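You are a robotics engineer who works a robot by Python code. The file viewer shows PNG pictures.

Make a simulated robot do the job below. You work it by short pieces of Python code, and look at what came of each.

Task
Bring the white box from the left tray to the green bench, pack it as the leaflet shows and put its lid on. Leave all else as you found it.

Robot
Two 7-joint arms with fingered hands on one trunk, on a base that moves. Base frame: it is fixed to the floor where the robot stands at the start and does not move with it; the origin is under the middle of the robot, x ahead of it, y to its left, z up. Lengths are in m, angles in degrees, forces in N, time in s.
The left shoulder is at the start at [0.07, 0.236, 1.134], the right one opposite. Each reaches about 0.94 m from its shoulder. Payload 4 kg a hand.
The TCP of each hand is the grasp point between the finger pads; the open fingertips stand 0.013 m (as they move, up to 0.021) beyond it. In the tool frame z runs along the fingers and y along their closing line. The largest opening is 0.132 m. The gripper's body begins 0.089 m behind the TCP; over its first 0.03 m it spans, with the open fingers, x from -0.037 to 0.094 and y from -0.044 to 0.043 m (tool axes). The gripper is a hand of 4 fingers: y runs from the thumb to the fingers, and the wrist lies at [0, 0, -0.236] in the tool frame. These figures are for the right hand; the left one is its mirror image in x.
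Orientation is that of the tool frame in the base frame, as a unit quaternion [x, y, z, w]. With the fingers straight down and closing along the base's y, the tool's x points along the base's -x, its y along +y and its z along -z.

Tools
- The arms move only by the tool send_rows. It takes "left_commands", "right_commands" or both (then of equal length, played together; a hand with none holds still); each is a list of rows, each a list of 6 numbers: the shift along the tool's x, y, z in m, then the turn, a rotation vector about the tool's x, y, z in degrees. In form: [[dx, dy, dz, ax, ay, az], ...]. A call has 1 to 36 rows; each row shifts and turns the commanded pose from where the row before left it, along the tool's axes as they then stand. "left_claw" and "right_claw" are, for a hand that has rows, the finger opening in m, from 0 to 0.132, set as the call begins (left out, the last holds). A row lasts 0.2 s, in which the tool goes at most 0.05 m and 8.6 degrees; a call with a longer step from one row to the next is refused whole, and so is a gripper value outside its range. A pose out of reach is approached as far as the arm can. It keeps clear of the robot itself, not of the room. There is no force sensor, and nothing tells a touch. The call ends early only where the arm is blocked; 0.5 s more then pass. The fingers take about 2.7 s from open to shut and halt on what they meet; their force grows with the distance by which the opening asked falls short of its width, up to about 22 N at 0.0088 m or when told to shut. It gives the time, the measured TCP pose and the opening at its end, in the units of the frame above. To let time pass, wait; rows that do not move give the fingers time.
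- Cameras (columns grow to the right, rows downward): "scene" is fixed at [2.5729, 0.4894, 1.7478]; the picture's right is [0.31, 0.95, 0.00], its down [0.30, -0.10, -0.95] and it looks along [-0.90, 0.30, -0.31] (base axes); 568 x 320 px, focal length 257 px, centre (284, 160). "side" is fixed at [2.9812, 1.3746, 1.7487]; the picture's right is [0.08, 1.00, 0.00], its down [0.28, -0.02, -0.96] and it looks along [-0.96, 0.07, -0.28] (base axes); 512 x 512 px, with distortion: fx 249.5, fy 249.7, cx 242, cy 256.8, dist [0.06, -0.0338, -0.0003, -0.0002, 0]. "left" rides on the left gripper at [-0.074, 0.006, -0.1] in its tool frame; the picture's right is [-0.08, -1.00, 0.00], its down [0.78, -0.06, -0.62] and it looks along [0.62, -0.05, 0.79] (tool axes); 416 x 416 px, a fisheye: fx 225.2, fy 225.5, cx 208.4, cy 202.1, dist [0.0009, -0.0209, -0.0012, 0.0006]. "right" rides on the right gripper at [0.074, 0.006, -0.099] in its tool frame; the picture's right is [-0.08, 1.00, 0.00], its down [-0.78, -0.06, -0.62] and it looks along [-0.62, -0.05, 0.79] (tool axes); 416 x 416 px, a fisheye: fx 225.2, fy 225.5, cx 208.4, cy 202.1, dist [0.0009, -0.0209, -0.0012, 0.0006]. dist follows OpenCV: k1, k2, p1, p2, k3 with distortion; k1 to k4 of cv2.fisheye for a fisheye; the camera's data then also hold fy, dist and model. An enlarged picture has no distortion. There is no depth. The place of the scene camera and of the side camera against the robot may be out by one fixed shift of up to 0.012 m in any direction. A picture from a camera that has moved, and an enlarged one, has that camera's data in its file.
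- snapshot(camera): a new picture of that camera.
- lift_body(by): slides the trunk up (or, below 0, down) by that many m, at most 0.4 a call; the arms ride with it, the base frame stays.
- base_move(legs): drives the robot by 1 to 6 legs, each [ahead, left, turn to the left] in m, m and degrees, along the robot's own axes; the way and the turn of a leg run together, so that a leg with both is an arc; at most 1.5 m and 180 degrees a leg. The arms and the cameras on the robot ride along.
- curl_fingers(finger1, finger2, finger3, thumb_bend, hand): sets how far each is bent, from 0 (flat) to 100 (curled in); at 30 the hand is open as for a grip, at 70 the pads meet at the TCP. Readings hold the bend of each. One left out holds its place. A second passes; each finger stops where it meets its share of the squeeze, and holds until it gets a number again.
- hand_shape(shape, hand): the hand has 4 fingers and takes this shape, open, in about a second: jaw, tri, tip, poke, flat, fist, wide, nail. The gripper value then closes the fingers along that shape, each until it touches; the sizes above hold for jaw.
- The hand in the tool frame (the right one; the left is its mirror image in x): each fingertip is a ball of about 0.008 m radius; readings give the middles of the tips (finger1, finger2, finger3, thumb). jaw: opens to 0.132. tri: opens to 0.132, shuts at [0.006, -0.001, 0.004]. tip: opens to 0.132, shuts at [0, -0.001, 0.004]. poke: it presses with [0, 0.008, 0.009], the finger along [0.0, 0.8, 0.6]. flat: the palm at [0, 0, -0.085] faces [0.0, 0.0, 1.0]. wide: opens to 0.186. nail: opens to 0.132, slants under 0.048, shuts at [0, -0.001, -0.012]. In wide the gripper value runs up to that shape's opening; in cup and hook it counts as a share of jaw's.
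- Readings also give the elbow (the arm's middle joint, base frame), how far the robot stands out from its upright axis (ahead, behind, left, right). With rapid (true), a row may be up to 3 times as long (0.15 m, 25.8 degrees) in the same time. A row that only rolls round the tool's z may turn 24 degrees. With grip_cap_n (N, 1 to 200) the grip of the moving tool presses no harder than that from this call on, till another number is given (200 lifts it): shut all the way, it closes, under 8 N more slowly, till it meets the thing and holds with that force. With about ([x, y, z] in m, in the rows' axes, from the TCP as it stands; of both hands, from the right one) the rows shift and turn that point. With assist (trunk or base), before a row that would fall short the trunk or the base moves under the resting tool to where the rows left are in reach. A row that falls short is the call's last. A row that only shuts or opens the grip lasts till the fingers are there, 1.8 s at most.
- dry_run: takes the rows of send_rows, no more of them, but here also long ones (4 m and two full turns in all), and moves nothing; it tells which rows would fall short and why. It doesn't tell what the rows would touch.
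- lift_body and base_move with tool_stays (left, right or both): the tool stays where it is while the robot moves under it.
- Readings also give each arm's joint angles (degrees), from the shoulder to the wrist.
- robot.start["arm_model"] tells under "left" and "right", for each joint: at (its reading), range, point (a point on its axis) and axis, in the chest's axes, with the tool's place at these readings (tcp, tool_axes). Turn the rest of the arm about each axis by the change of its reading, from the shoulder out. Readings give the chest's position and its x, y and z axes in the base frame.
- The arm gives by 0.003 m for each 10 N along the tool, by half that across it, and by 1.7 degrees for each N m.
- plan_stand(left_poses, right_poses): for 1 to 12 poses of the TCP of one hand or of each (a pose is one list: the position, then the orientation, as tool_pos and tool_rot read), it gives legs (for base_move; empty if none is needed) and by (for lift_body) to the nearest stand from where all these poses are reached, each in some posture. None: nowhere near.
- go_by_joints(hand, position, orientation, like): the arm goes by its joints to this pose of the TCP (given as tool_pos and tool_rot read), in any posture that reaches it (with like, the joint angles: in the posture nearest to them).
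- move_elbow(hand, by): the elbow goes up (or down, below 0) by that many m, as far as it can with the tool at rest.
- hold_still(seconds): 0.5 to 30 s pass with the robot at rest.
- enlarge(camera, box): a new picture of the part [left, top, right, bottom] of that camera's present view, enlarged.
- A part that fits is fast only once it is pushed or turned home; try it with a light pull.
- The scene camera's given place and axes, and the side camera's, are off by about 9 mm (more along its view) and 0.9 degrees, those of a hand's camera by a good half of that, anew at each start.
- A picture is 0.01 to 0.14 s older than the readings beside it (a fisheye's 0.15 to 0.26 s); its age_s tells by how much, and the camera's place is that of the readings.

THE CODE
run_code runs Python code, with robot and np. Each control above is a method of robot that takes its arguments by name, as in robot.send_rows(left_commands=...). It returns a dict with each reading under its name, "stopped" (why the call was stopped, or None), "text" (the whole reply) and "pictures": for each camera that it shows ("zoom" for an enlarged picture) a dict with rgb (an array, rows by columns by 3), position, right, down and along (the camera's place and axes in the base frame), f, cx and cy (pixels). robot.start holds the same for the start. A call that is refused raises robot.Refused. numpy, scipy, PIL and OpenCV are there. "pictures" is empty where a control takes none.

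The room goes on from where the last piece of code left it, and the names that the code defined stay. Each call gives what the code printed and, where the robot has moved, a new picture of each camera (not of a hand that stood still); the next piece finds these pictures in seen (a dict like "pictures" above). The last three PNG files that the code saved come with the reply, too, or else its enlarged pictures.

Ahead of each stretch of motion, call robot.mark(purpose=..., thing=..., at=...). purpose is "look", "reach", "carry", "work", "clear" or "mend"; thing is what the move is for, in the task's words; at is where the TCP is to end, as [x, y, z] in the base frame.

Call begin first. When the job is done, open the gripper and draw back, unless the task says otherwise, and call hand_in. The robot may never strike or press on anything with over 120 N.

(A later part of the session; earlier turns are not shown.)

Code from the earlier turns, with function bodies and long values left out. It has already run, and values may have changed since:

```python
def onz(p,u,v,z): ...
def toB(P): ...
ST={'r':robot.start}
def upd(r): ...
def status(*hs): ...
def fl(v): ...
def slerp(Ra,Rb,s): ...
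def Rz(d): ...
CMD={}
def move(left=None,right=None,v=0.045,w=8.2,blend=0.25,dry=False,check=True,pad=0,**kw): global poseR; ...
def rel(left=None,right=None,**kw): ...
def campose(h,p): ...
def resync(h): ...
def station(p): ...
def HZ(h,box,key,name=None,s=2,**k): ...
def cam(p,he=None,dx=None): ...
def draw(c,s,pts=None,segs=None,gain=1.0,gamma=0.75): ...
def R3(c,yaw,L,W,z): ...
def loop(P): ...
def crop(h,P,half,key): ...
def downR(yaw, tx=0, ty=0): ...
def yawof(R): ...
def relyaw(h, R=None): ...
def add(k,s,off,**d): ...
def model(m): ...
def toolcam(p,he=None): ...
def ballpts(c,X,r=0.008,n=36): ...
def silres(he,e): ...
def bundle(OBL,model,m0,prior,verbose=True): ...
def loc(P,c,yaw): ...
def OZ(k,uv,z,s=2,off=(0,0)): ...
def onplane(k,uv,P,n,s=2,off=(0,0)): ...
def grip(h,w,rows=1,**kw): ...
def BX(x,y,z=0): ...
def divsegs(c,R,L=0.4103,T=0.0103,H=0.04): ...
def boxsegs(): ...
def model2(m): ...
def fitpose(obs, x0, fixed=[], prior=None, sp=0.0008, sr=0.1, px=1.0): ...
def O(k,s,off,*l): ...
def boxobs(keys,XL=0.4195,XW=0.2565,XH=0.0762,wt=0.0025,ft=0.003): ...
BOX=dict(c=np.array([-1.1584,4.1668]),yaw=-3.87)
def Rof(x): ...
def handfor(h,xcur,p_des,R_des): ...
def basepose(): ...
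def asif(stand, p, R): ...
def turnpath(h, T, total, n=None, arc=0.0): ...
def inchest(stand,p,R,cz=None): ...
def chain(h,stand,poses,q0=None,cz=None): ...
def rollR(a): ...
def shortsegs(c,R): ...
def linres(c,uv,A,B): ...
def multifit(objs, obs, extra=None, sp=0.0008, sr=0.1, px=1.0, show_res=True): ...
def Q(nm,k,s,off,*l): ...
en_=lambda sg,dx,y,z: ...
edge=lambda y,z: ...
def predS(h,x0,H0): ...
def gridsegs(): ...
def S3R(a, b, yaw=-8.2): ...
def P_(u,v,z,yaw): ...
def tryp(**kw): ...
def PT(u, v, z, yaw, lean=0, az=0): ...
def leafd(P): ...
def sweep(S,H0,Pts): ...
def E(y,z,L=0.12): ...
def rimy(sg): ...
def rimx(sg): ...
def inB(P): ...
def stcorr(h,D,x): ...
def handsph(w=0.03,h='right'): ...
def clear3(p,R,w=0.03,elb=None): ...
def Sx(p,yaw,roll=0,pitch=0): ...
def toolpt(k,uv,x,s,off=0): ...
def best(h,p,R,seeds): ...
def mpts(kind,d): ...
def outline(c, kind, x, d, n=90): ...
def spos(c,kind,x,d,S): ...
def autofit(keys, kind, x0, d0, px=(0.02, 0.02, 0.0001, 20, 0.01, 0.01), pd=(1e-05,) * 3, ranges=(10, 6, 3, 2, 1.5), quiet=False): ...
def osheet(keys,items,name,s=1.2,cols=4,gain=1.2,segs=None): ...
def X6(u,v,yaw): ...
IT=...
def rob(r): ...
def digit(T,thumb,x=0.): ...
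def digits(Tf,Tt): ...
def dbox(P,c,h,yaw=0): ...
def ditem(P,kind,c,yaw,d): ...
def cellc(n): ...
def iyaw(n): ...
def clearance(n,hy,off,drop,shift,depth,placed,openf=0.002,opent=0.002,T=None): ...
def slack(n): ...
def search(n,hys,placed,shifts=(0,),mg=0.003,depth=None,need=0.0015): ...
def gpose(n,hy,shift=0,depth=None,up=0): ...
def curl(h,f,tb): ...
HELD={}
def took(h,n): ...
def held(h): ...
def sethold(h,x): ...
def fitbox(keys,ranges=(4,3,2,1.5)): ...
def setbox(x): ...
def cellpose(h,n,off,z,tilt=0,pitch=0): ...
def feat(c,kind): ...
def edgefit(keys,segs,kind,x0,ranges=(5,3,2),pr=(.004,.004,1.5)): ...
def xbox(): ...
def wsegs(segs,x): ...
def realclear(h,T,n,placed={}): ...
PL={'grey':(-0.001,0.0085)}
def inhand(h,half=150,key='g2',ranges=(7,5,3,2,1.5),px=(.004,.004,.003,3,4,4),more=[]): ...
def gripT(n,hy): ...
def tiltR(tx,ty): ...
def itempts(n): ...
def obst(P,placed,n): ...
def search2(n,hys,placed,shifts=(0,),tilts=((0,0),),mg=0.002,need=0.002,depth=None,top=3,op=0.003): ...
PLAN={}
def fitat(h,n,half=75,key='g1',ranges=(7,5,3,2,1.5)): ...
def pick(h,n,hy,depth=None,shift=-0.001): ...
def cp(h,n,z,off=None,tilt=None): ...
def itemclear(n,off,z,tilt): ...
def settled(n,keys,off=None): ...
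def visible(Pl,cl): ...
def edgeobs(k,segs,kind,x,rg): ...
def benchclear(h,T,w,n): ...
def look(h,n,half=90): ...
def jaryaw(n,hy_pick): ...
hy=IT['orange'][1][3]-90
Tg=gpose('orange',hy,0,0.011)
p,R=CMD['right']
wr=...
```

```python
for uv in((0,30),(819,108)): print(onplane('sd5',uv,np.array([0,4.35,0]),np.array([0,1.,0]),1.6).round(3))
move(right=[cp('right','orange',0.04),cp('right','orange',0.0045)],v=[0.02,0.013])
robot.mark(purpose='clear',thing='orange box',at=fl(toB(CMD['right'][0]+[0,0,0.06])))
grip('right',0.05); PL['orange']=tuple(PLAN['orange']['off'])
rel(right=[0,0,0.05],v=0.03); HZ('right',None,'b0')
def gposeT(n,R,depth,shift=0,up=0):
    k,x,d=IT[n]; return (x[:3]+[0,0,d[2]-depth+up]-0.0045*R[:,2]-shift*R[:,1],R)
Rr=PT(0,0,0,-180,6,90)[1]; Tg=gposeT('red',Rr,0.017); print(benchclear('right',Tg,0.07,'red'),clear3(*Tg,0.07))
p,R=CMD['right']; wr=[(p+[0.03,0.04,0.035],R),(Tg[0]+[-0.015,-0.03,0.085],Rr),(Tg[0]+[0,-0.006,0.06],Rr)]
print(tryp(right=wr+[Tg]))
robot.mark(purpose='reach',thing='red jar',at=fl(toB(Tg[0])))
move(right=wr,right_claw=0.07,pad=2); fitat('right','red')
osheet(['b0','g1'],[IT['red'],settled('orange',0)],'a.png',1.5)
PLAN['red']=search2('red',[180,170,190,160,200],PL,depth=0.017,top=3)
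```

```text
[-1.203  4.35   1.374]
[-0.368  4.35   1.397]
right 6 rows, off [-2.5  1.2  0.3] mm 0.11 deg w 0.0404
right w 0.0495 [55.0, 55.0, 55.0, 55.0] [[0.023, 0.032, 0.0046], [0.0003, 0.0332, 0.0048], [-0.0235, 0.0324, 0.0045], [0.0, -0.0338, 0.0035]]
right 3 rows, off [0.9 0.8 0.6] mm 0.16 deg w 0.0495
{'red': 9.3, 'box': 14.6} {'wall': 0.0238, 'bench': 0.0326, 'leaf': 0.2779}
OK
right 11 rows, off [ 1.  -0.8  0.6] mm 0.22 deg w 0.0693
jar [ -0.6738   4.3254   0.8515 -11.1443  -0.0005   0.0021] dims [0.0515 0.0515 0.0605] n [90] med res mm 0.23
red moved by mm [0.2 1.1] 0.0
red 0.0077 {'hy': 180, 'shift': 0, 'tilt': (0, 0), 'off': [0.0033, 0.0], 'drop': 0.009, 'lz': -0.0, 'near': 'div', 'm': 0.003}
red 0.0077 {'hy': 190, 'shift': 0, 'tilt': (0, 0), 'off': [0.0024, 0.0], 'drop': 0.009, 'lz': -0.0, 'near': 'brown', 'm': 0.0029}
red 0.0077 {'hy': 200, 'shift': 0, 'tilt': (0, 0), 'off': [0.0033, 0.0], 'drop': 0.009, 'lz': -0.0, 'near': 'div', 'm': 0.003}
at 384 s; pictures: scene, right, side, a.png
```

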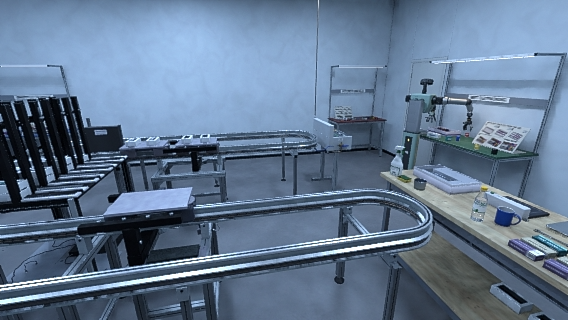

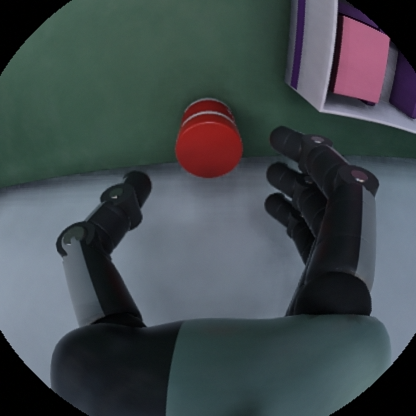

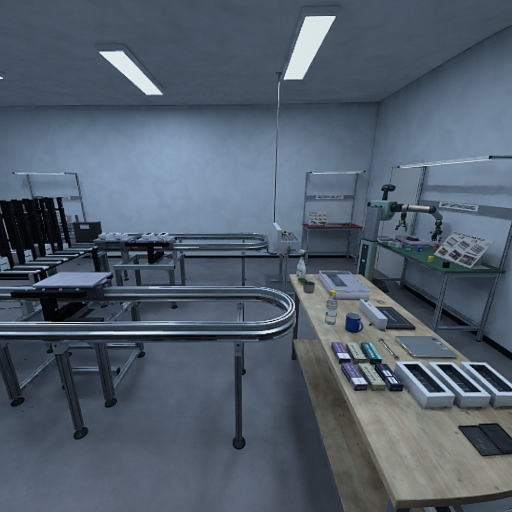

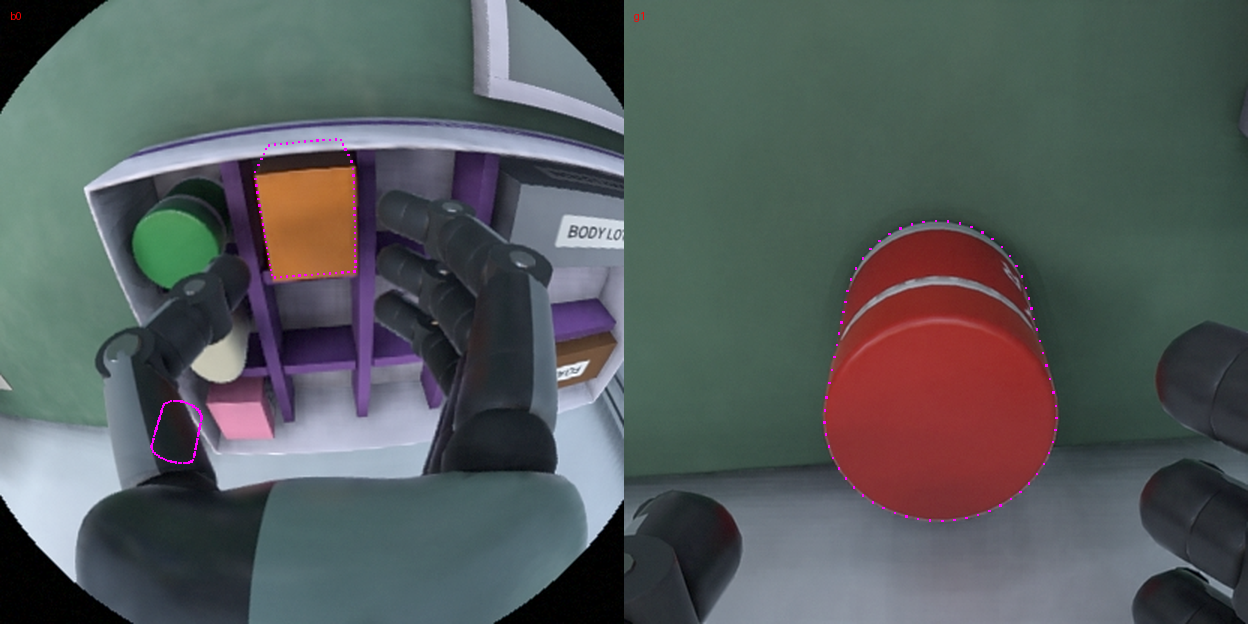

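```python
PLAN['red']=dict(hy=180,tilt=(0,0),off=[0.0,0.0],drop=0.008,lz=0); jaryaw('red',180)
Tg=gposeT('red',Rr,0.016,-0.002)
move(right=[(Tg[0]+[0,-0.002,0.03],Rr),Tg],v=0.028); grip('right',0.0,rows=1)
r=upd(robot.send_rows(right_commands=[[0.]*6]*2)); print(r['right_grip_width'],r['right_bend'])
took('right','red'); HELD['right']['goal']=86
robot.mark(purpose='carry',thing='red jar',at=fl(toB(cp('right','red',0.01)[0])))
p,R=CMD['right']
wr=[(p+[0,-0.005,0.04],R),(p+[-0.02,-0.03,0.105],R),cp('right','red',0.105),cp('right','red',0.075)]
move(right=wr,pad=2)
xq=look('right','red')
for z in(0.02,0.012,0.008,0.005): print(z,realclear('right',cp('right','red',z),'red',PL),itemclear('red',PLAN['red']['off'],z,(0,0)))
```

```text
right 4 rows, off [-1.2  1.1 -1. ] mm 0.22 deg w 0.0693
right w 0.0443 [60.0, 55.0, 60.0, 54.0] [[0.0229, 0.0246, 0.0057], [-0.0005, 0.0328, 0.0057], [-0.0229, 0.0244, 0.0051], [0.0006, -0.0363, 0.0038]]
0.04 [63.0, 57.0, 64.0, 55.0]
right 12 rows, off [-1.  -0.2 -0.7] mm 0.13 deg w 0.0391
jar [-0.9297  4.2598  0.927  86.2418 -5.6013  0.9623] dims [0.0515 0.0515 0.0605] n [79] med res mm 0.18
shift mm [-2.6  2.5  0.8] [ 0.  -5.6  1. ] [63.0, 57.0, 64.0, 55.0] 
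tips in item [[-0.0209, 0.0207, 0.0421], [0.003, 0.0315, 0.0418], [0.0263, 0.0194, 0.0422], [0.0017, -0.0312, 0.0452]]
rim rel. BOX mm [0.4 0.3] yaw -0.39 n [2, 36, 21, 20, 14] sd [0.29 0.99 0.33]
item in box [-0.0043  0.002   0.0725] 90.4 [-5.6  1. ]
0.02 {'wall': 4.6, 'div': 11.6, 'brown': 6.0} {'div': 5.8}
0.012 {'wall': 4.3, 'div': 3.6, 'brown': 1.0} {'div': 5.8}
0.008 {'wall': 4.3, 'div': -0.4, 'brown': -1.1} {'div': 5.8}
0.005 {'wall': 4.2, 'div': -3.4, 'brown': -3.3} {'div': 5.8}
at 391 s; pictures: scene, right, side, a.png
```

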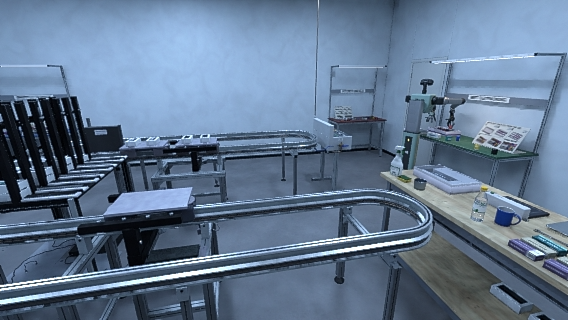

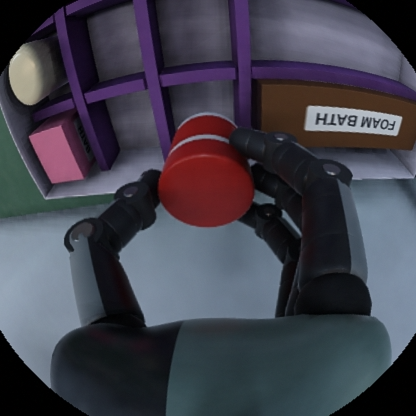

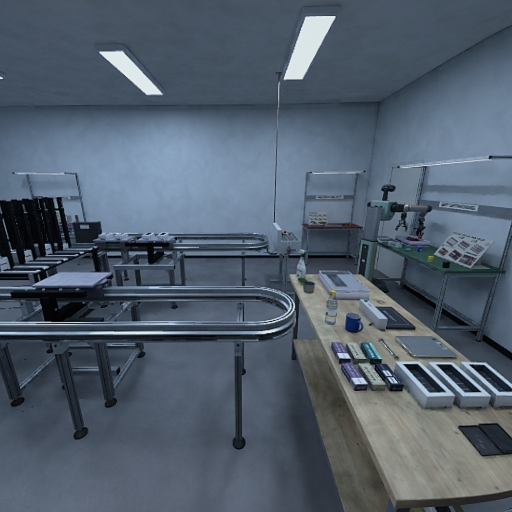

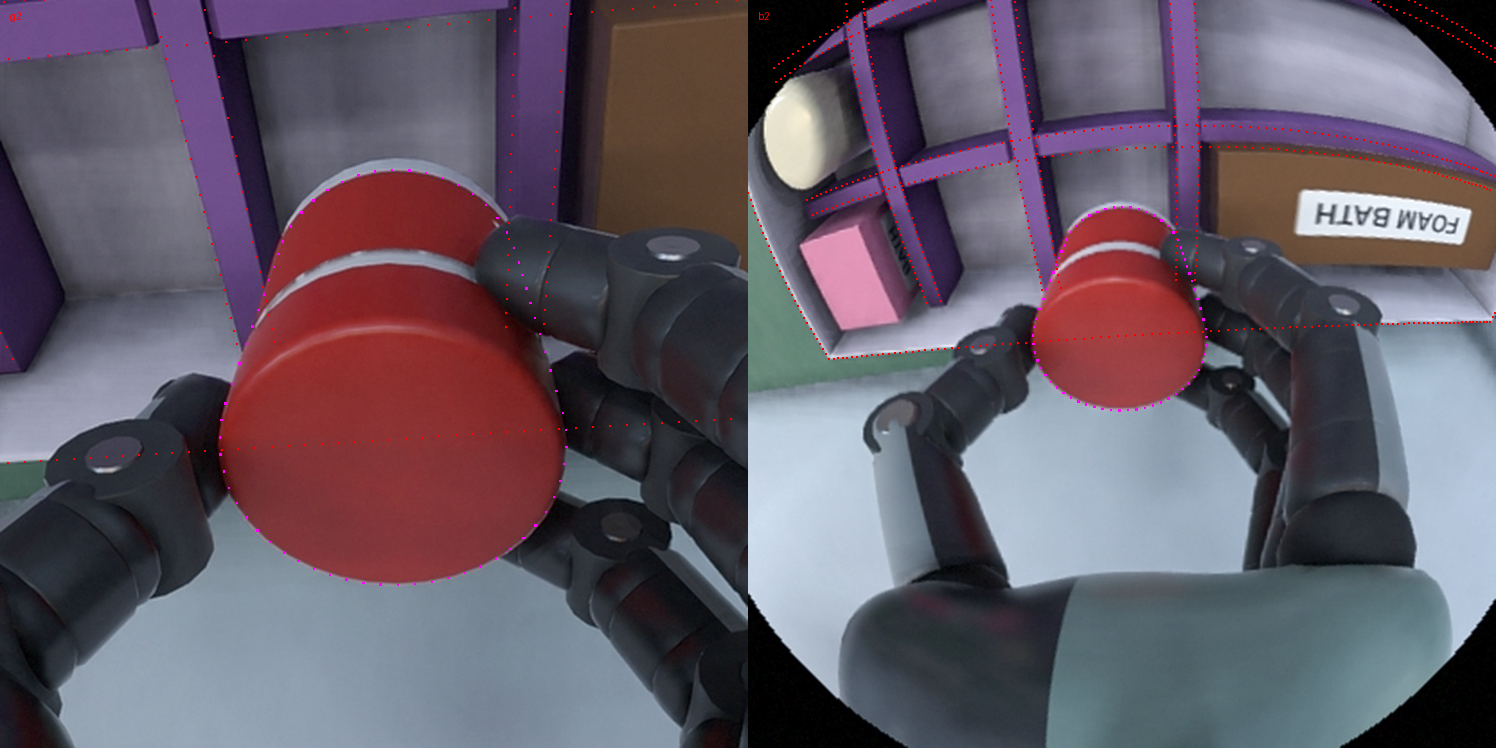

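```python
xg=held('right'); xg[4]=-3.0; xg[1]-=0.0025; sethold('right',xg); PLAN['red']['off']=[0.002,-0.002]
print(realclear('right',cp('right','red',0.012),'red',PL))
move(right=[cp('right','red',0.045),cp('right','red',0.012)],v=[0.02,0.013],w=4)
robot.mark(purpose='clear',thing='red jar',at=fl(toB(CMD['right'][0]+[0,0,0.06])))
curl('right',[61,56.5,61],50); PL['red']=(0.001,-0.002)
rel(right=[0.002,0,0.05],v=0.03); HZ('right',None,'b0')
hy=IT['blue'][1][3]-270; Tg=gpose('blue',hy,0,0.0135); p,R=CMD['right']; print(benchclear('right',Tg,0.064,'blue'))
wr=[(p+[0.05,-0.02,0.035],downR(-178)),(np.array([-0.66,4.13,1.0]),downR(-162)),(Tg[0]+[-0.025,0.025,0.08],downR(hy)),(Tg[0]+[0,0,0.06],Tg[1])]
print(tryp(right=wr+[Tg]))
robot.mark(purpose='reach',thing='blue deodorant',at=fl(toB(Tg[0])))
move(right=wr,right_claw=0.064,pad=2); fitat('right','blue'); fitat('right','teal',50,key='g3')
osheet(['b0','g1','g3'],[IT['blue'],IT['teal'],settled('red',0)],'a.png',1.5)
PLAN['blue']=search2('blue',[180],PL,top=1)
```

```text
{'wall': 6.7, 'div': 3.5, 'brown': 2.4}
right 6 rows, off [-0.3  0.2 -0.7] mm 0.49 deg w 0.0391
394.6 right w 0.053 [62.0, 56.0, 61.0, 50.0] [[0.0228, 0.0216, 0.0047], [-0.0003, 0.0309, 0.0054], [-0.023, 0.0229, 0.0052], [-0.0003, -0.042, 0.0034]] None
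right 3 rows, off [-0.6  0.5  0.2] mm 0.38 deg w 0.0536
{'blue': 10.8}
OK
right 15 rows, off [ 2.3 -0.2  0.3] mm 0.18 deg w 0.0626
oval [ -0.5007   3.988    0.8515 126.7352   0.0006   0.0016] dims [0.0588 0.0425 0.066 ] n [90] med res mm 0.05
blue moved by mm [-0.7 -0.5] 0.8
box [-0.5254  3.8524  0.8515 73.8101  0.0001  0.0048] dims [0.059  0.0453 0.062 ] n [88] med res mm 0.3
teal moved by mm [-0.9 -1. ] -1.3
blue 0.0041 {'hy': 180, 'shift': 0, 'tilt': (0, 0), 'off': [0.0, 0.0036], 'drop': 0.005, 'lz': -0.0, 'near': 'red', 'm': 0.0021}
at 399 s; pictures: scene, right, side, a.png
```

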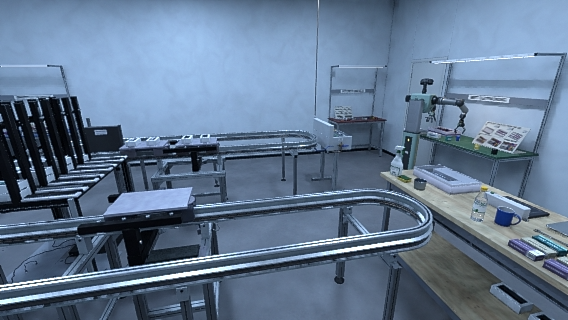

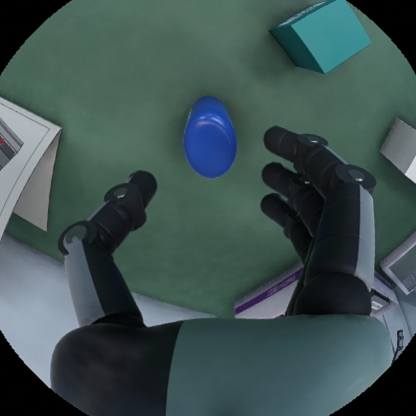

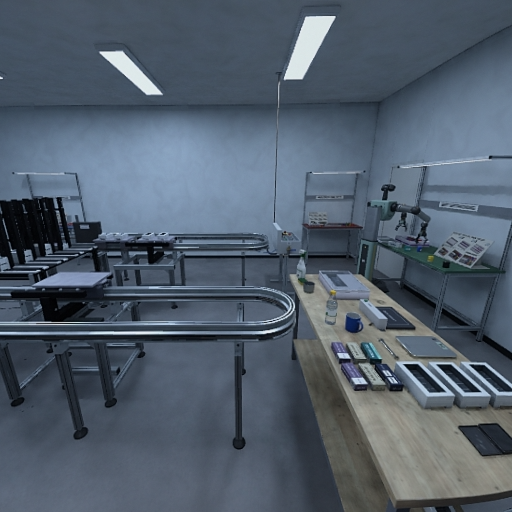

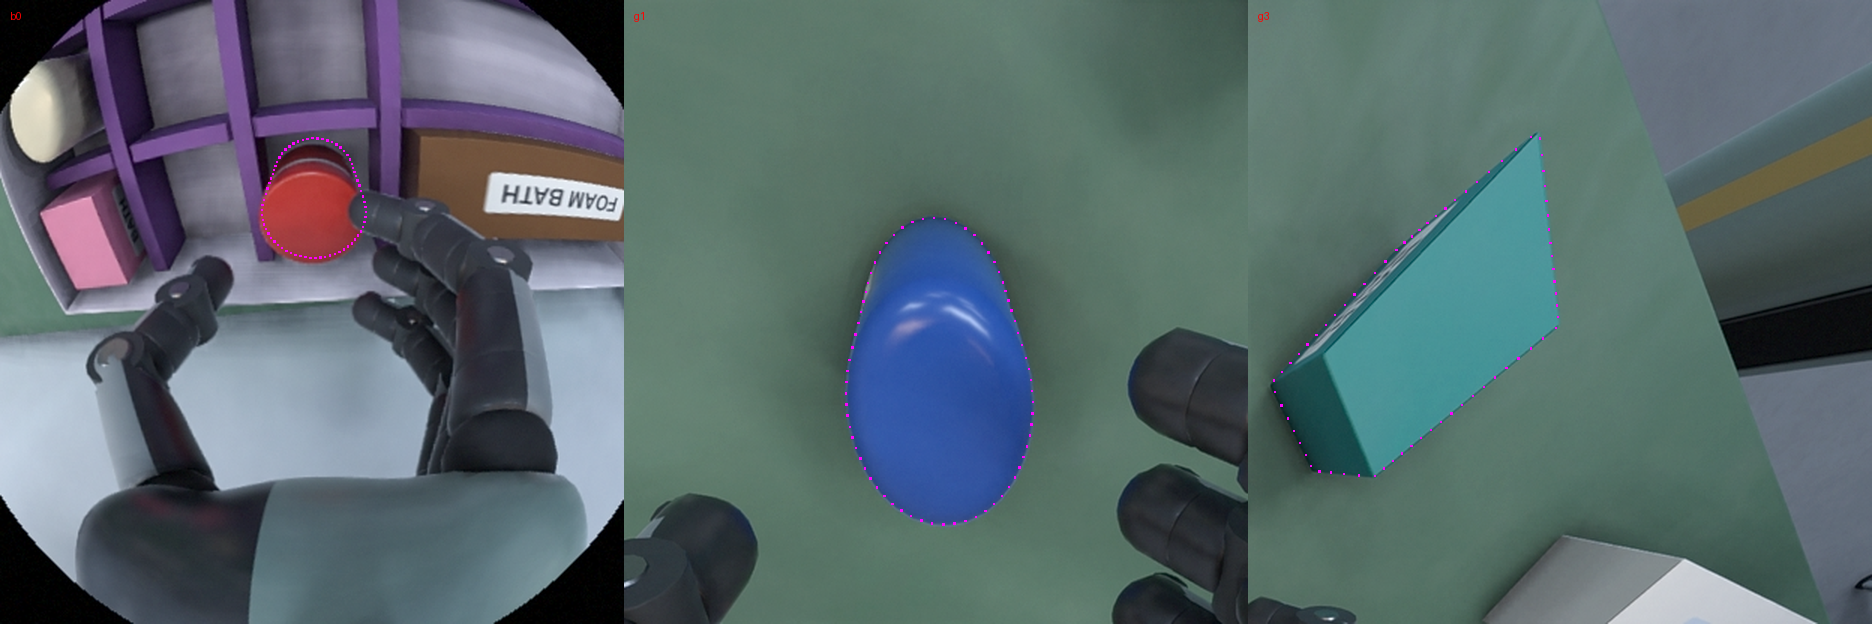

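```python
def pick(h,n,hy,depth=None,shift=-0.001,settle=0):
    depth=depth or (0.0135 if IT[n][0]=='oval' else 0.011); Tg=gpose(n,hy,shift,depth)
    move(**{h:[(Tg[0]+[0,0,0.03],Tg[1]),Tg]},v=0.028); grip(h,0.0)
    if settle: upd(robot.send_rows(**{h+'_commands':[[0.]*6]*settle}))
    took(h,n)
PL['red']=(0.003,0.001); PLAN['blue']['off']=[0.0,0.0]
pick('right','blue',IT['blue'][1][3]-270,settle=1); HELD['right']['goal']=86
robot.mark(purpose='carry',thing='blue deodorant',at=fl(toB(cp('right','blue',0.008)[0])))
p,R=CMD['right']
wr=[(p+[0,0,0.04],R),(p+[-0.02,0.025,0.095],R),cp('right','blue',0.10),cp('right','blue',0.075)]
print(tryp(right=wr+[cp('right','blue',0.004)]))
move(right=wr,pad=2)
xq=look('right','blue')
for z in(0.015,0.010,0.007,0.005): print(z,realclear('right',cp('right','blue',z),'blue',PL))
```

```text
right 4 rows, off [-0.3  1.3 -0.1] mm 0.37 deg w 0.0626
right w 0.0354 [63.0, 59.0, 63.0, 57.0] [[0.0225, 0.0204, 0.0062], [-0.0001, 0.0257, 0.0054], [-0.0232, 0.0202, 0.0051], [-0.0007, -0.0303, 0.004]]
OK
right 16 rows, off [ 0.2  0.7 -0.2] mm 0.3 deg w 0.0322
oval [-0.8543  4.2509  0.9252 87.3682  0.1912 -0.9662] dims [0.0588 0.0425 0.066 ] n [88] med res mm 0.12
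shift mm [ 1.4 -2.3 -1.2] [ 1.2  0.2 -1. ] [63.0, 60.0, 65.0, 58.0] 
tips in item [[-0.0195, 0.0206, 0.0537], [0.0037, 0.0262, 0.0544], [0.026, 0.0177, 0.0542], [0.0022, -0.0269, 0.0542]]
rim rel. BOX mm [-0.2 -0.6] yaw -0.16 n [2, 52, 28, 3] sd [0.24 0.47 0.17]
item in box [ 0.0017 -0.0009  0.0707] 91.3 [ 0.2 -1. ]
0.015 {'wall': 4.1, 'div': 15.4, 'pink': 9.1, 'red': 7.9}
0.01 {'wall': 3.8, 'div': 10.4, 'pink': 7.0, 'red': 4.4}
0.007 {'wall': 3.5, 'div': 7.5, 'pink': 5.9, 'red': 2.5}
0.005 {'wall': 3.5, 'div': 5.5, 'pink': 4.9, 'red': 1.3}
at 407 s; pictures: scene, right, side, a.png
```

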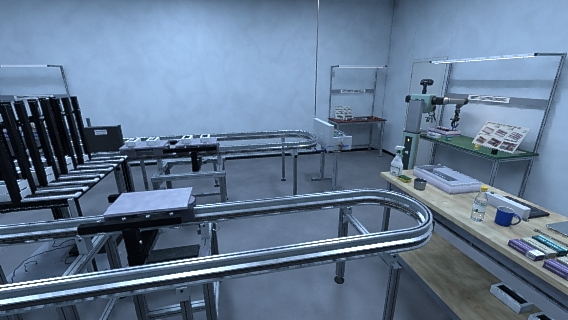

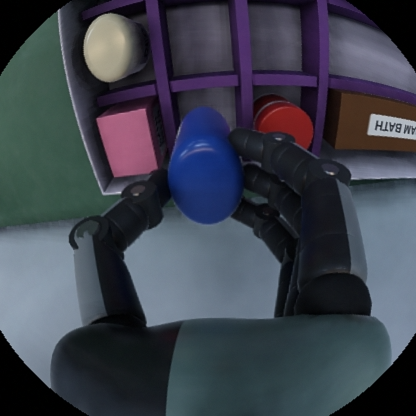

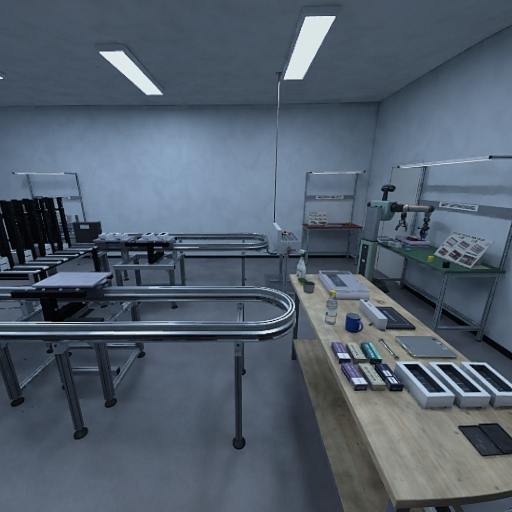

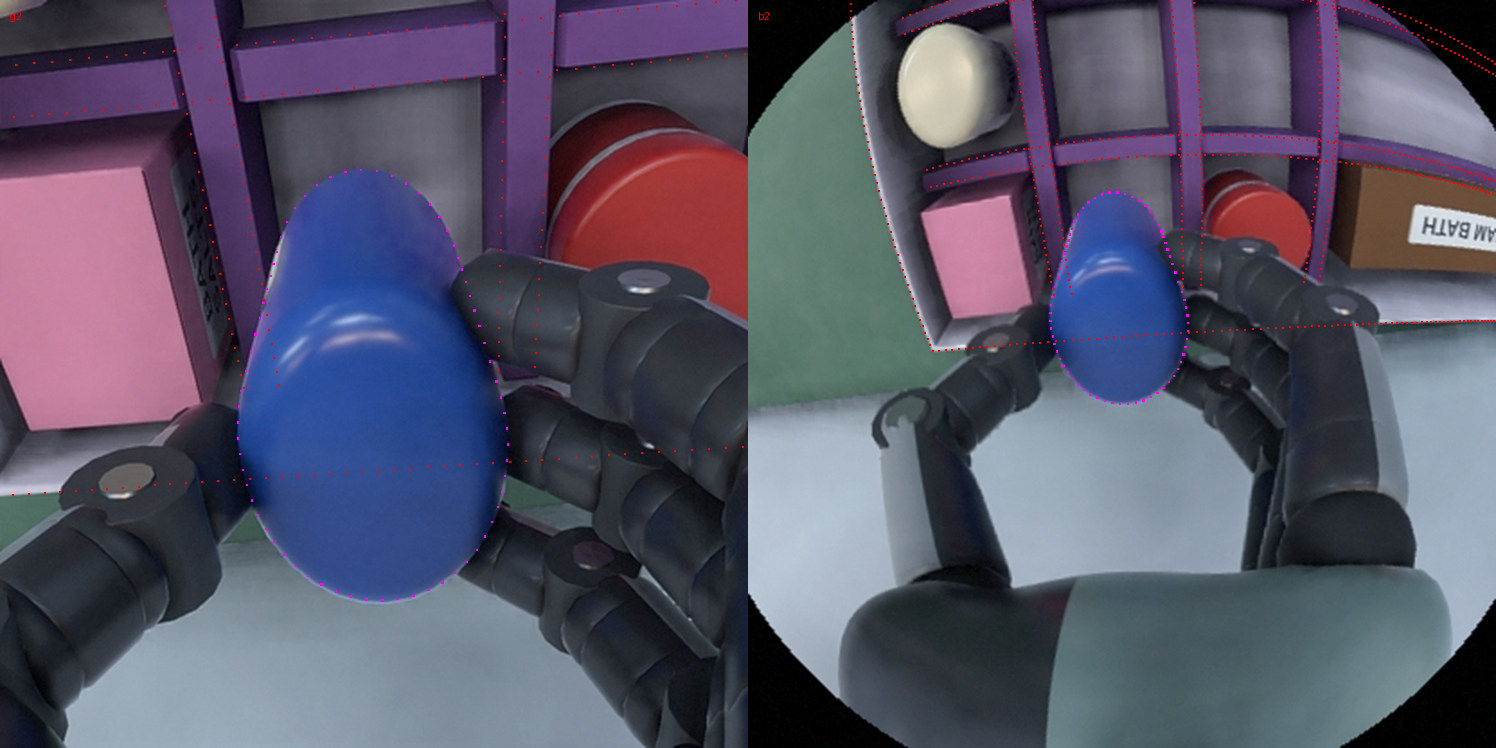

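```python
PLAN['blue']['off']=[0.001,-0.002]
move(right=[cp('right','blue',0.04),cp('right','blue',0.0075)],v=[0.02,0.013])
robot.mark(purpose='clear',thing='blue deodorant',at=fl(toB(CMD['right'][0]+[0,0,0.06])))
curl('right',[61,57.5,62],54); PL['blue']=(0.001,-0.002)
rel(right=[0.0,0,0.055],v=0.03); HZ('right',None,'b0'); osheet(['b0'],[settled('blue',0)],'a.png',1.5)
hy=IT['teal'][1][3]+90; Tg=gpose('teal',hy,0,0.011); p,R=CMD['right']
wr=[(p+[0.05,-0.02,0.03],downR(-185)),(np.array([-0.60,4.08,1.0]),downR(-190)),(np.array([-0.51,3.95,0.99]),downR(hy)),(Tg[0]+[0,0.01,0.075],downR(hy)),(Tg[0]+[0,0,0.06],Tg[1])]
print(tryp(right=wr+[Tg])); print(tryp(right=wr+[Tg,(Tg[0]+[0,0.01,0.09],Tg[1]),wr[2],wr[1]]))
chain('right',basepose(),wr+[Tg]);
```

```text
right 6 rows, off [-0.5  1.4  0.9] mm 0.44 deg w 0.0322
410.1 right w 0.0423 [61.0, 57.0, 62.0, 58.0] [[0.0229, 0.0227, 0.0046], [0.0001, 0.0293, 0.0061], [-0.0229, 0.0207, 0.0049], [-0.0002, -0.0283, 0.0033]] None
right 3 rows, off [ 0.  -1.6  0.6] mm 0.23 deg w 0.0475
OK
OK
[  93.   49. -110.   92.  -72.    1.   69.] 0.0 12
[ 71.  93. -90. 122. -73.  -9.  59.] 0.0 11
[ 47. 118. -91. 133. -48. -10.  47.] 0.0 11
[ 29. 124. -98. 142. -24. -19.  40.] 0.0 2
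[ 16. 120. -95. 141. -12. -21.  39.] 0.0 3
[  4. 108. -90. 133.  -5. -25.  39.] 0.0 11
at 411 s; pictures: scene, right, side, a.png
```

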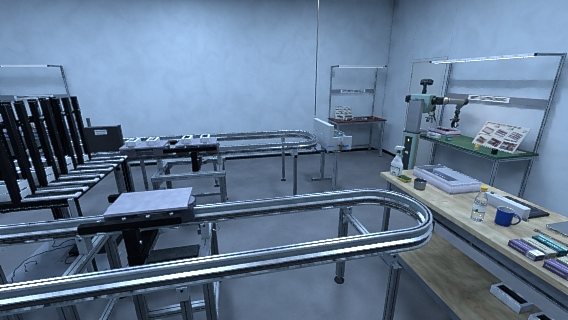

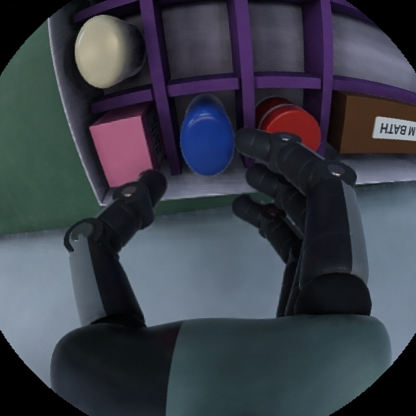

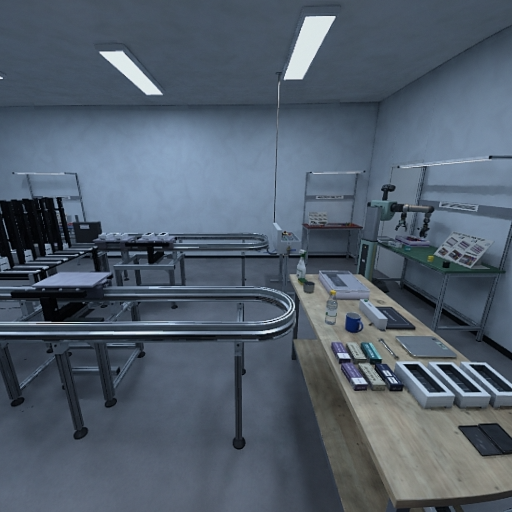

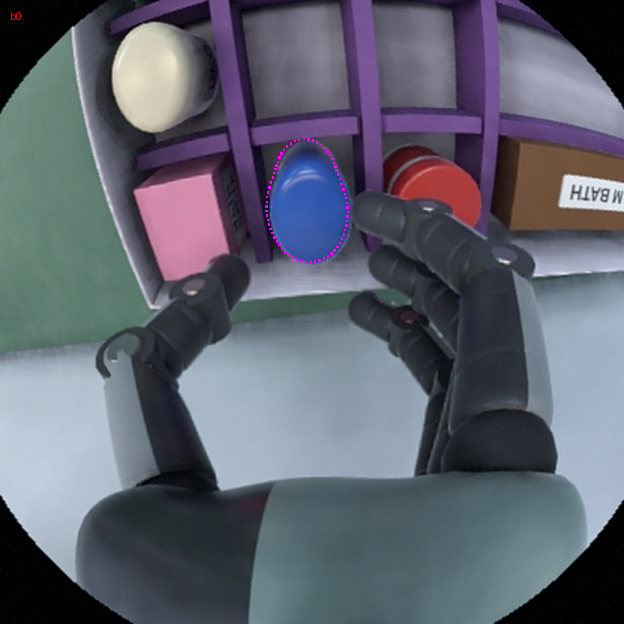

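```python
PLAN['teal']=search2('teal',[180],PL,top=1)
wr=[(p+[0.05,-0.02,0.03],downR(-185)),(np.array([-0.60,4.08,0.995]),downR(-190)),(np.array([-0.515,3.94,0.98]),downR(hy)),(Tg[0]+[0,0.006,0.055],Tg[1])]
robot.mark(purpose='reach',thing='teal box',at=fl(toB(Tg[0])))
move(right=wr,right_claw=0.066,pad=2); status(); fitat('right','teal'); fitat('right','shampoo',90,key='g3')
osheet(['g1','g3'],[IT['teal'],IT['shampoo']],'a.png',1.5)
```

```text
teal -0.0005 {'hy': 180, 'shift': 0, 'tilt': (0, 0), 'off': [0.0, 0.0], 'drop': 0.001, 'lz': -0.0, 'near': 'div', 'm': 0.003}
right 16 rows, off [-1.2  0.3  1. ] mm 0.25 deg w 0.0656
t 414.7 base(room) [-0.9197  3.6139] 110.65 chest z 1.4016
left [-1.2678  4.1793  1.0119] y [-0.0689 -0.9976 -0.0056] z [-0.0041  0.0059 -1.    ] w 0.1319 bend [30.0, 29.0, 30.0, 27.0] 
    q [92.9, 12.3, -113.7, 59.6, -70.9, 13.5, -65.8] elb [-1.3303  3.9059  1.4086]
right [-0.5266  3.8587  0.963 ] y [-0.9591  0.283   0.    ] z [ 0.  0. -1.] w 0.0656 bend [50.0, 50.0, 50.0, 50.0] 
    q [81.0, 135.6, -122.7, 140.1, -57.6, -24.2, 32.8] elb [-0.3945  3.6462  1.4217]
box [-0.5249  3.8523  0.8515 73.6663  0.0013  0.005 ] dims [0.059  0.0453 0.062 ] n [90] med res mm 0.2
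teal moved by mm [ 0.5 -0.1] -0.1
box [-0.7875  3.8329  0.8515 14.6173 -0.0004 -0.0006] dims [0.1865 0.0547 0.059 ] n [30] med res mm 0.29
shampoo moved by mm [ 0.9 -2. ] 0.1
at 415 s; pictures: scene, right, side, a.png
```

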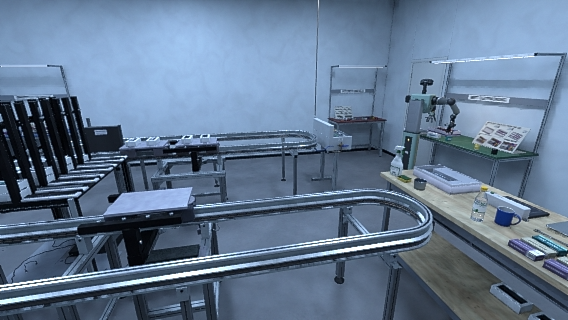

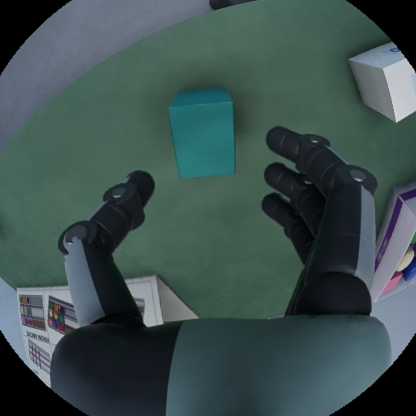

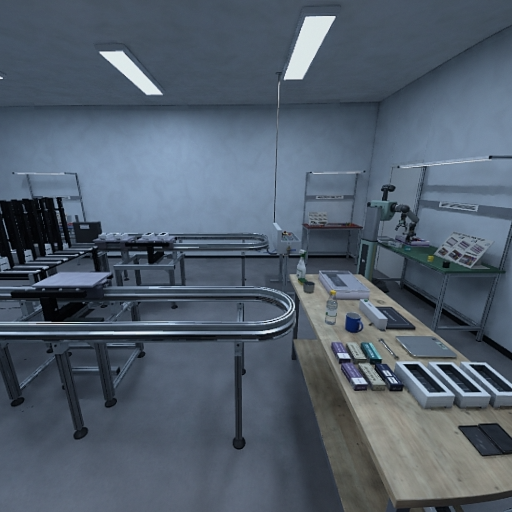

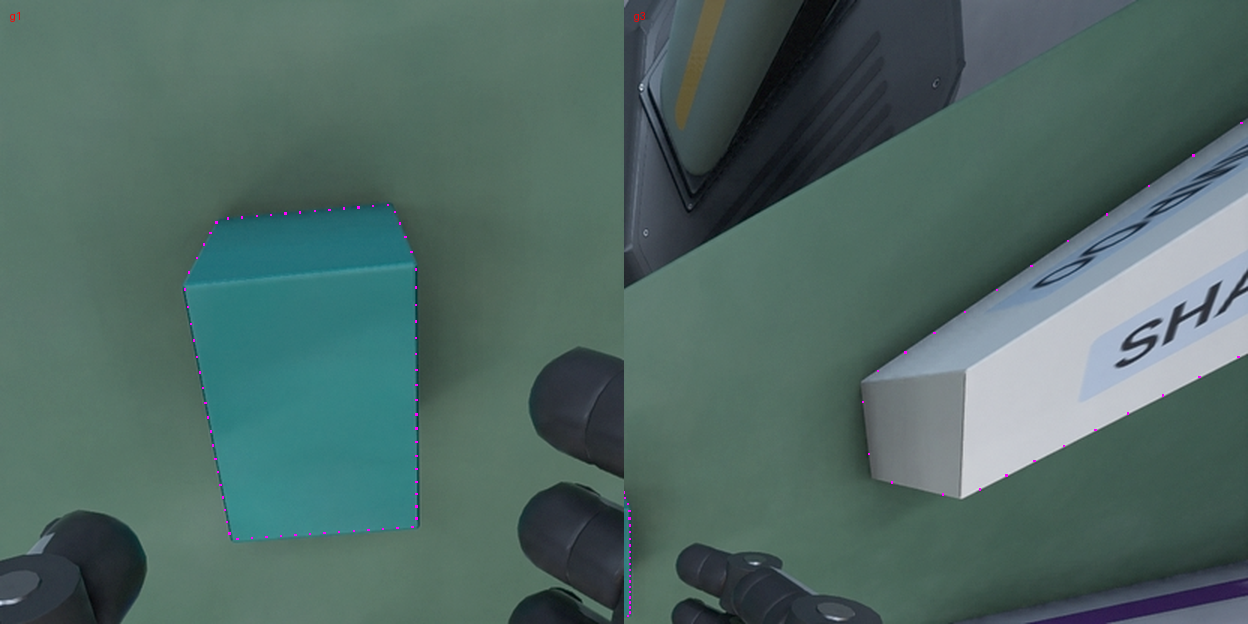

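```python
pick('right','teal',IT['teal'][1][3]+90); HELD['right']['goal']=86
robot.mark(purpose='carry',thing='teal box',at=fl(toB(cp('right','teal',0.004)[0])))
p,R=CMD['right']
wr=[(p+[0,0.003,0.035],R),(p+[0,0.09,0.075],R),(np.array([-0.62,4.08,1.003]),downR(-190)),cp('right','teal',0.098),cp('right','teal',0.07)]
print(tryp(right=wr+[cp('right','teal',0.004)]))
move(right=wr,pad=2)
xq=look('right','teal')
for z in(0.02,0.005): print(z,realclear('right',cp('right','teal',z),'teal',PL))
```

```text
right 4 rows, off [ 1.4 -0.9  0.1] mm 0.1 deg w 0.0656
right w 0.0407 [58.0, 58.0, 58.0, 57.0] [[0.0228, 0.0279, 0.0048], [-0.0004, 0.0281, 0.0041], [-0.0231, 0.0278, 0.0051], [0.001, -0.0298, 0.0025]]
OK
right 18 rows, off [-1.5  0.7 -0.3] mm 0.28 deg w 0.0405
box [-0.9327  4.1699  0.9221 86.3285  1.0406 -0.4641] dims [0.059  0.0453 0.062 ] n [90] med res mm 0.14
shift mm [ 0.5 -1.   0.8] [ 0.1  1.1 -0.4] [58.0, 58.0, 58.0, 57.0] 
tips in item [[-0.0227, 0.029, 0.0495], [0.0005, 0.0292, 0.0507], [0.0232, 0.0289, 0.0501], [-0.0009, -0.0287, 0.052]]
rim rel. BOX mm [-0.5 -1.3] yaw -0.23 n [40, 36, 55] sd [0.23 0.5  0.19]
item in box [0.0002 0.0008 0.0676] 90.3 [ 1.  -0.5]
0.02 {'div': 17.3}
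0.005 {'div': 2.3}
at 422 s; pictures: scene, right, side, a.png
```

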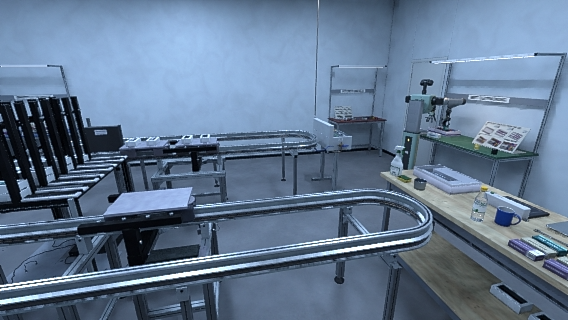

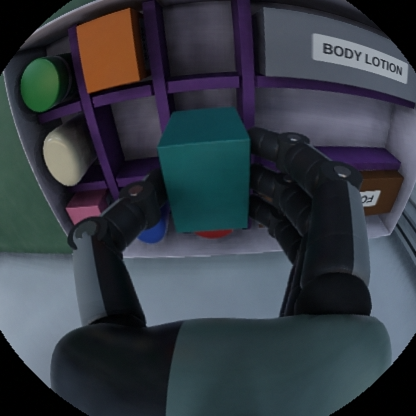

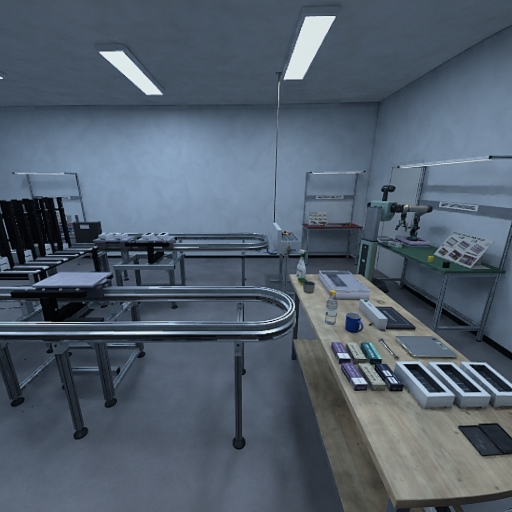

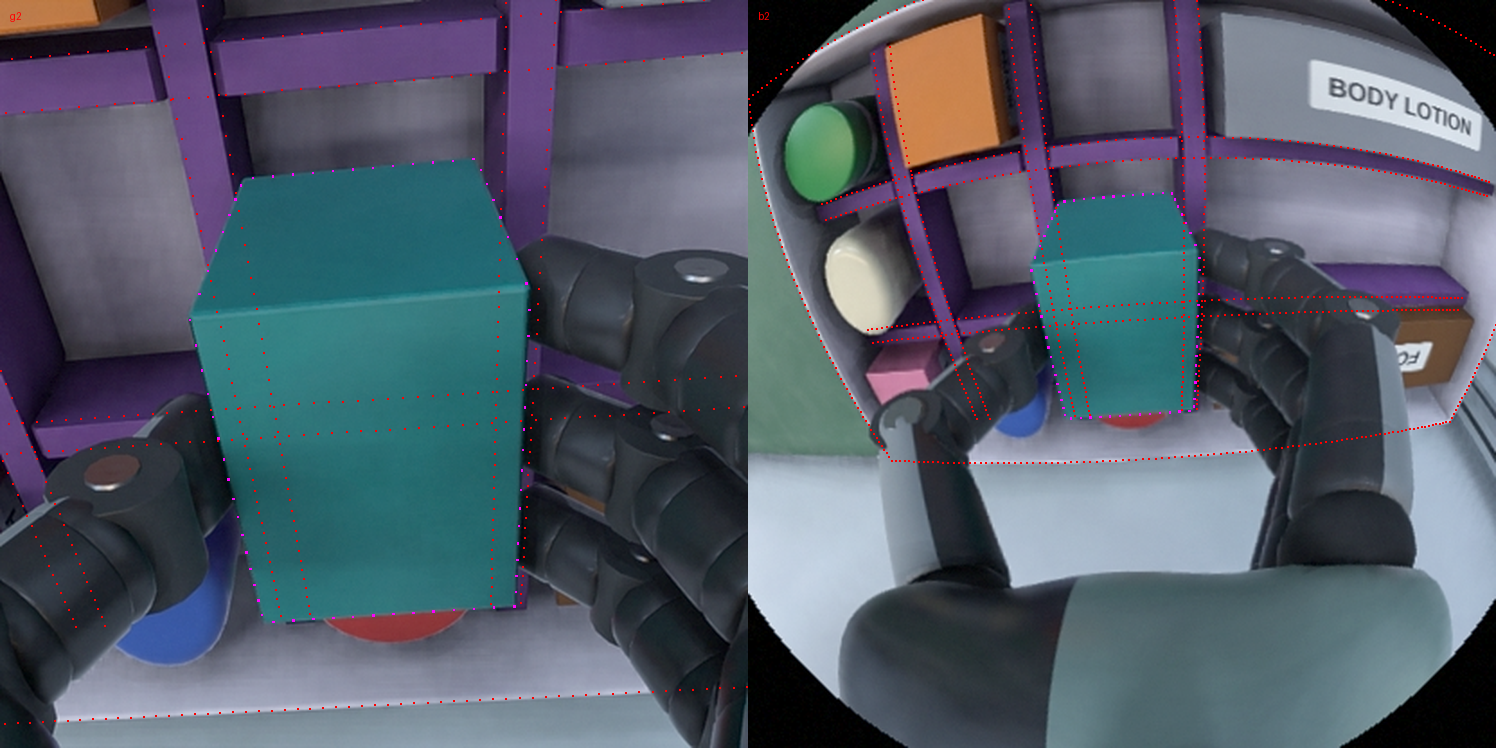

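```python
PLAN['teal']['off']=[-0.002,-0.001]
move(right=[cp('right','teal',0.04),cp('right','teal',0.0048)],v=[0.02,0.013])
robot.mark(purpose='clear',thing='teal box',at=fl(toB(CMD['right'][0]+[0,0,0.06])))
grip('right',0.052); PL['teal']=(-0.002,-0.001)
rel(right=[0,0,0.05],v=0.03); HZ('right',None,'b0'); osheet(['b0'],[settled('teal',0)],'a.png',1.5)
def marg(h,stand,T,cz=1.40):
    q0=np.array(ST['r'][h+'_joint angles']); sd=[q0,[95,25,-110,90,-68,10,q0[6]],[60,60,-90,100,-60,0,q0[6]],[80,10,-110,110,-60,-10,0]]; b=best(h,*inchest(stand,*T,cz),sd); return None if b is None else (int(b[0]),int(b[1][6]))
cz=lambda n,z,hy: (BX(*cellc(n)[:2],z),downR(BOX['yaw']+hy))
for F in [(-0.84,3.56,92),(-0.86,3.55,92),(-0.85,3.54,90),(-0.83,3.56,97),(-0.87,3.55,87)]:
    print(F,'sh',[marg('left',F,gpose('shampoo',14.6-90,0,0.01,u)) for u in(0,0.1)],'shcell',[marg('left',F,cz('shampoo',z,-90)) for z in(0.06,0.16)],'yel',[marg('left',F,cz('yellow',z,-90)) for z in(0.06,0.16)],'blk',[marg('right',F,cz('black',z,180)) for z in(0.06,0.16)])
Dst=(-0.22,3.44,72)
print([marg('left',Dst,gpose('yellow',-110,0,0.016,u)) for u in(0,0.1)],[marg('right',Dst,gpose('black',131,0,0.013,u)) for u in(0,0.1)])
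for uv in((298,256),(340,270)): print('wood table corner',onz(cam(robot.snapshot(camera='side')['pictures']['side']),288,276,0.78)); break
```

```text
right 6 rows, off [ 0.3 -0.5 -0.4] mm 0.43 deg w 0.0405
right w 0.0519 [54.0, 55.0, 54.0, 54.0] [[0.0234, 0.0346, 0.0051], [0.0001, 0.0332, 0.0048], [-0.023, 0.033, 0.0052], [0.0007, -0.0357, 0.0042]]
right 3 rows, off [ 0.5 -0.6  0.5] mm 0.22 deg w 0.0519
(-0.84, 3.56, 92) sh [(14, 36), (14, 48)] shcell [(16, -58), (13, -50)] yel [(13, -46), (13, -33)] blk [(13, 72), (14, 84)]
(-0.86, 3.55, 92) sh [(13, 34), (12, 46)] shcell [(15, -59), (13, -50)] yel [(10, -48), (12, -36)] blk [(13, 71), (14, 83)]
(-0.85, 3.54, 90) sh [(14, 34), (16, 46)] shcell [(15, -60), (12, -51)] yel [(13, -49), (12, -36)] blk [(10, 66), (13, 78)]
(-0.83, 3.56, 97) sh [(13, 32), (12, 44)] shcell [(15, -64), (13, -54)] yel [(8, -51), (12, -39)] blk [(14, 77), (14, 88)]
(-0.87, 3.55, 87) sh [(14, 38), (15, 50)] shcell [(16, -54), (13, -46)] yel [(13, -43), (13, -31)] blk [(10, 66), (13, 78)]
[(15, -4), (17, 6)] [(16, 82), (12, 90)]
wood table corner [0.2544 2.1392 0.78  ]
at 426 s; pictures: scene, right, side, a.png
```

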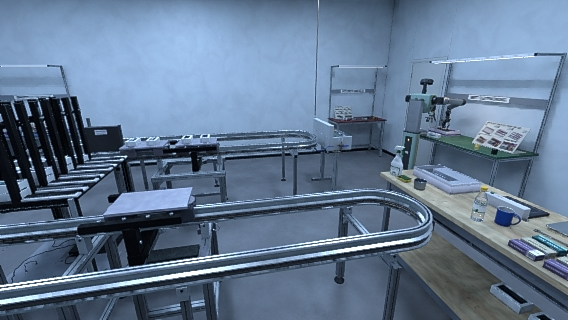

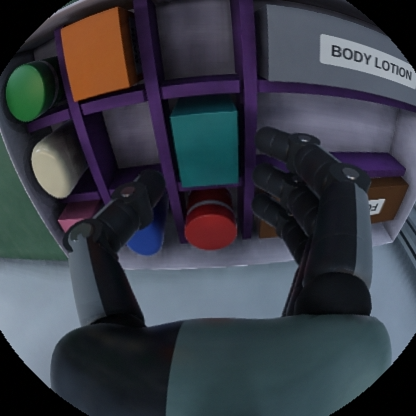

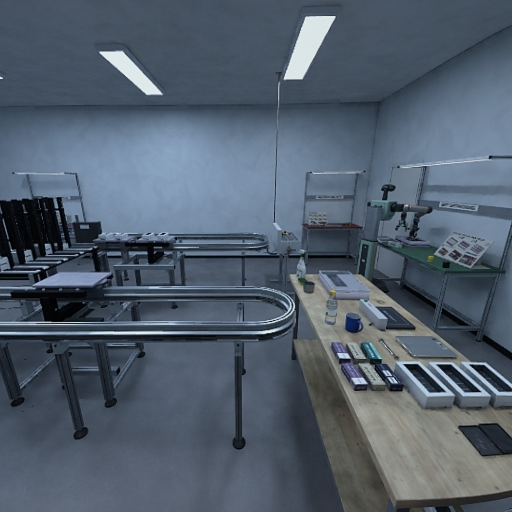

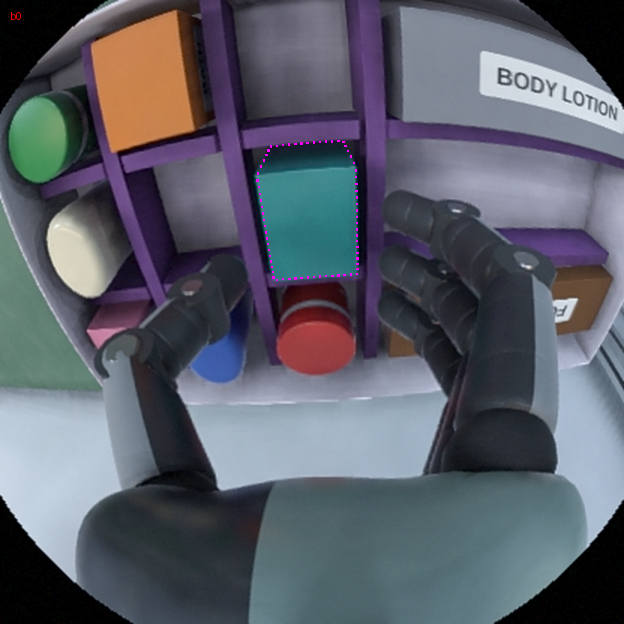

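```python
def arcpath(b,w,n=20):
    da=w[2]-b[2]; t_=np.radians(da); d=np.array(w[:2])-b[:2]; out_=[]
    for s in np.linspace(0,1,n):
        k=s if abs(t_)<1e-6 else np.sin(t_*s/2)/np.sin(t_/2); out_.append((*(b[:2]+k*(Rz(da*(s-1)/2)[:2,:2]@d)),b[2]+da*s))
    return out_
def ridecheck(poses,b,w,ws):
    m={}
    for st_ in arcpath(np.array(b),w):
        Dm=Rz(st_[2]-b[2])
        for h,(p,R) in poses.items():
            L=handsph(ws[h],h); P=(L[:,:3]@R.T+p-[b[0],b[1],0])@Dm.T+[st_[0],st_[1],0]
            m[h+' leaf']=min(m.get(h+' leaf',9),(leafd(P)-L[:,3]).min()); m[h+' wall']=min(m.get(h+' wall',9),(4.38-P[:,1]-L[:,3]).min())
        m['legs']=min(m.get('legs',9),min(np.hypot(st_[0]-a,st_[1]-c_) for a,c_ in((-1.245,3.795),(0.24,3.78))))
    return {k:round(float(v),3) for k,v in m.items()}
hyY=-115; hyK=IT['black'][1][3]+90
TY=asif(Dst,*gpose('yellow',hyY,0,0.016,0.09)); TK=asif(Dst,*gpose('black',hyK,0,0.0135,0.085))
print(TY[0],TK[0],ridecheck({'left':TY,'right':TK},basepose(),Dst,{'left':0.072,'right':0.064}))
LL=handsph(0.072,'left'); LR=handsph(0.064); WL=LL[:,:3]@TY[1].T+TY[0]; WR=LR[:,:3]@TK[1].T+TK[0]; print((np.linalg.norm(WL[:,None]-WR[None],axis=2)-LL[:,3,None]-LR[None,:,3]).min())
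print(tryp(left=[TY],right=[TK]))
```

```text
[-1.0274  4.0204  0.9905] [-0.8628  4.1648  0.9935] {'left leaf': 0.089, 'left wall': 0.269, 'right leaf': 0.004, 'right wall': 0.163, 'legs': 0.372}
0.09073424379674888
OK
at 426 s; pictures: scene, side
```

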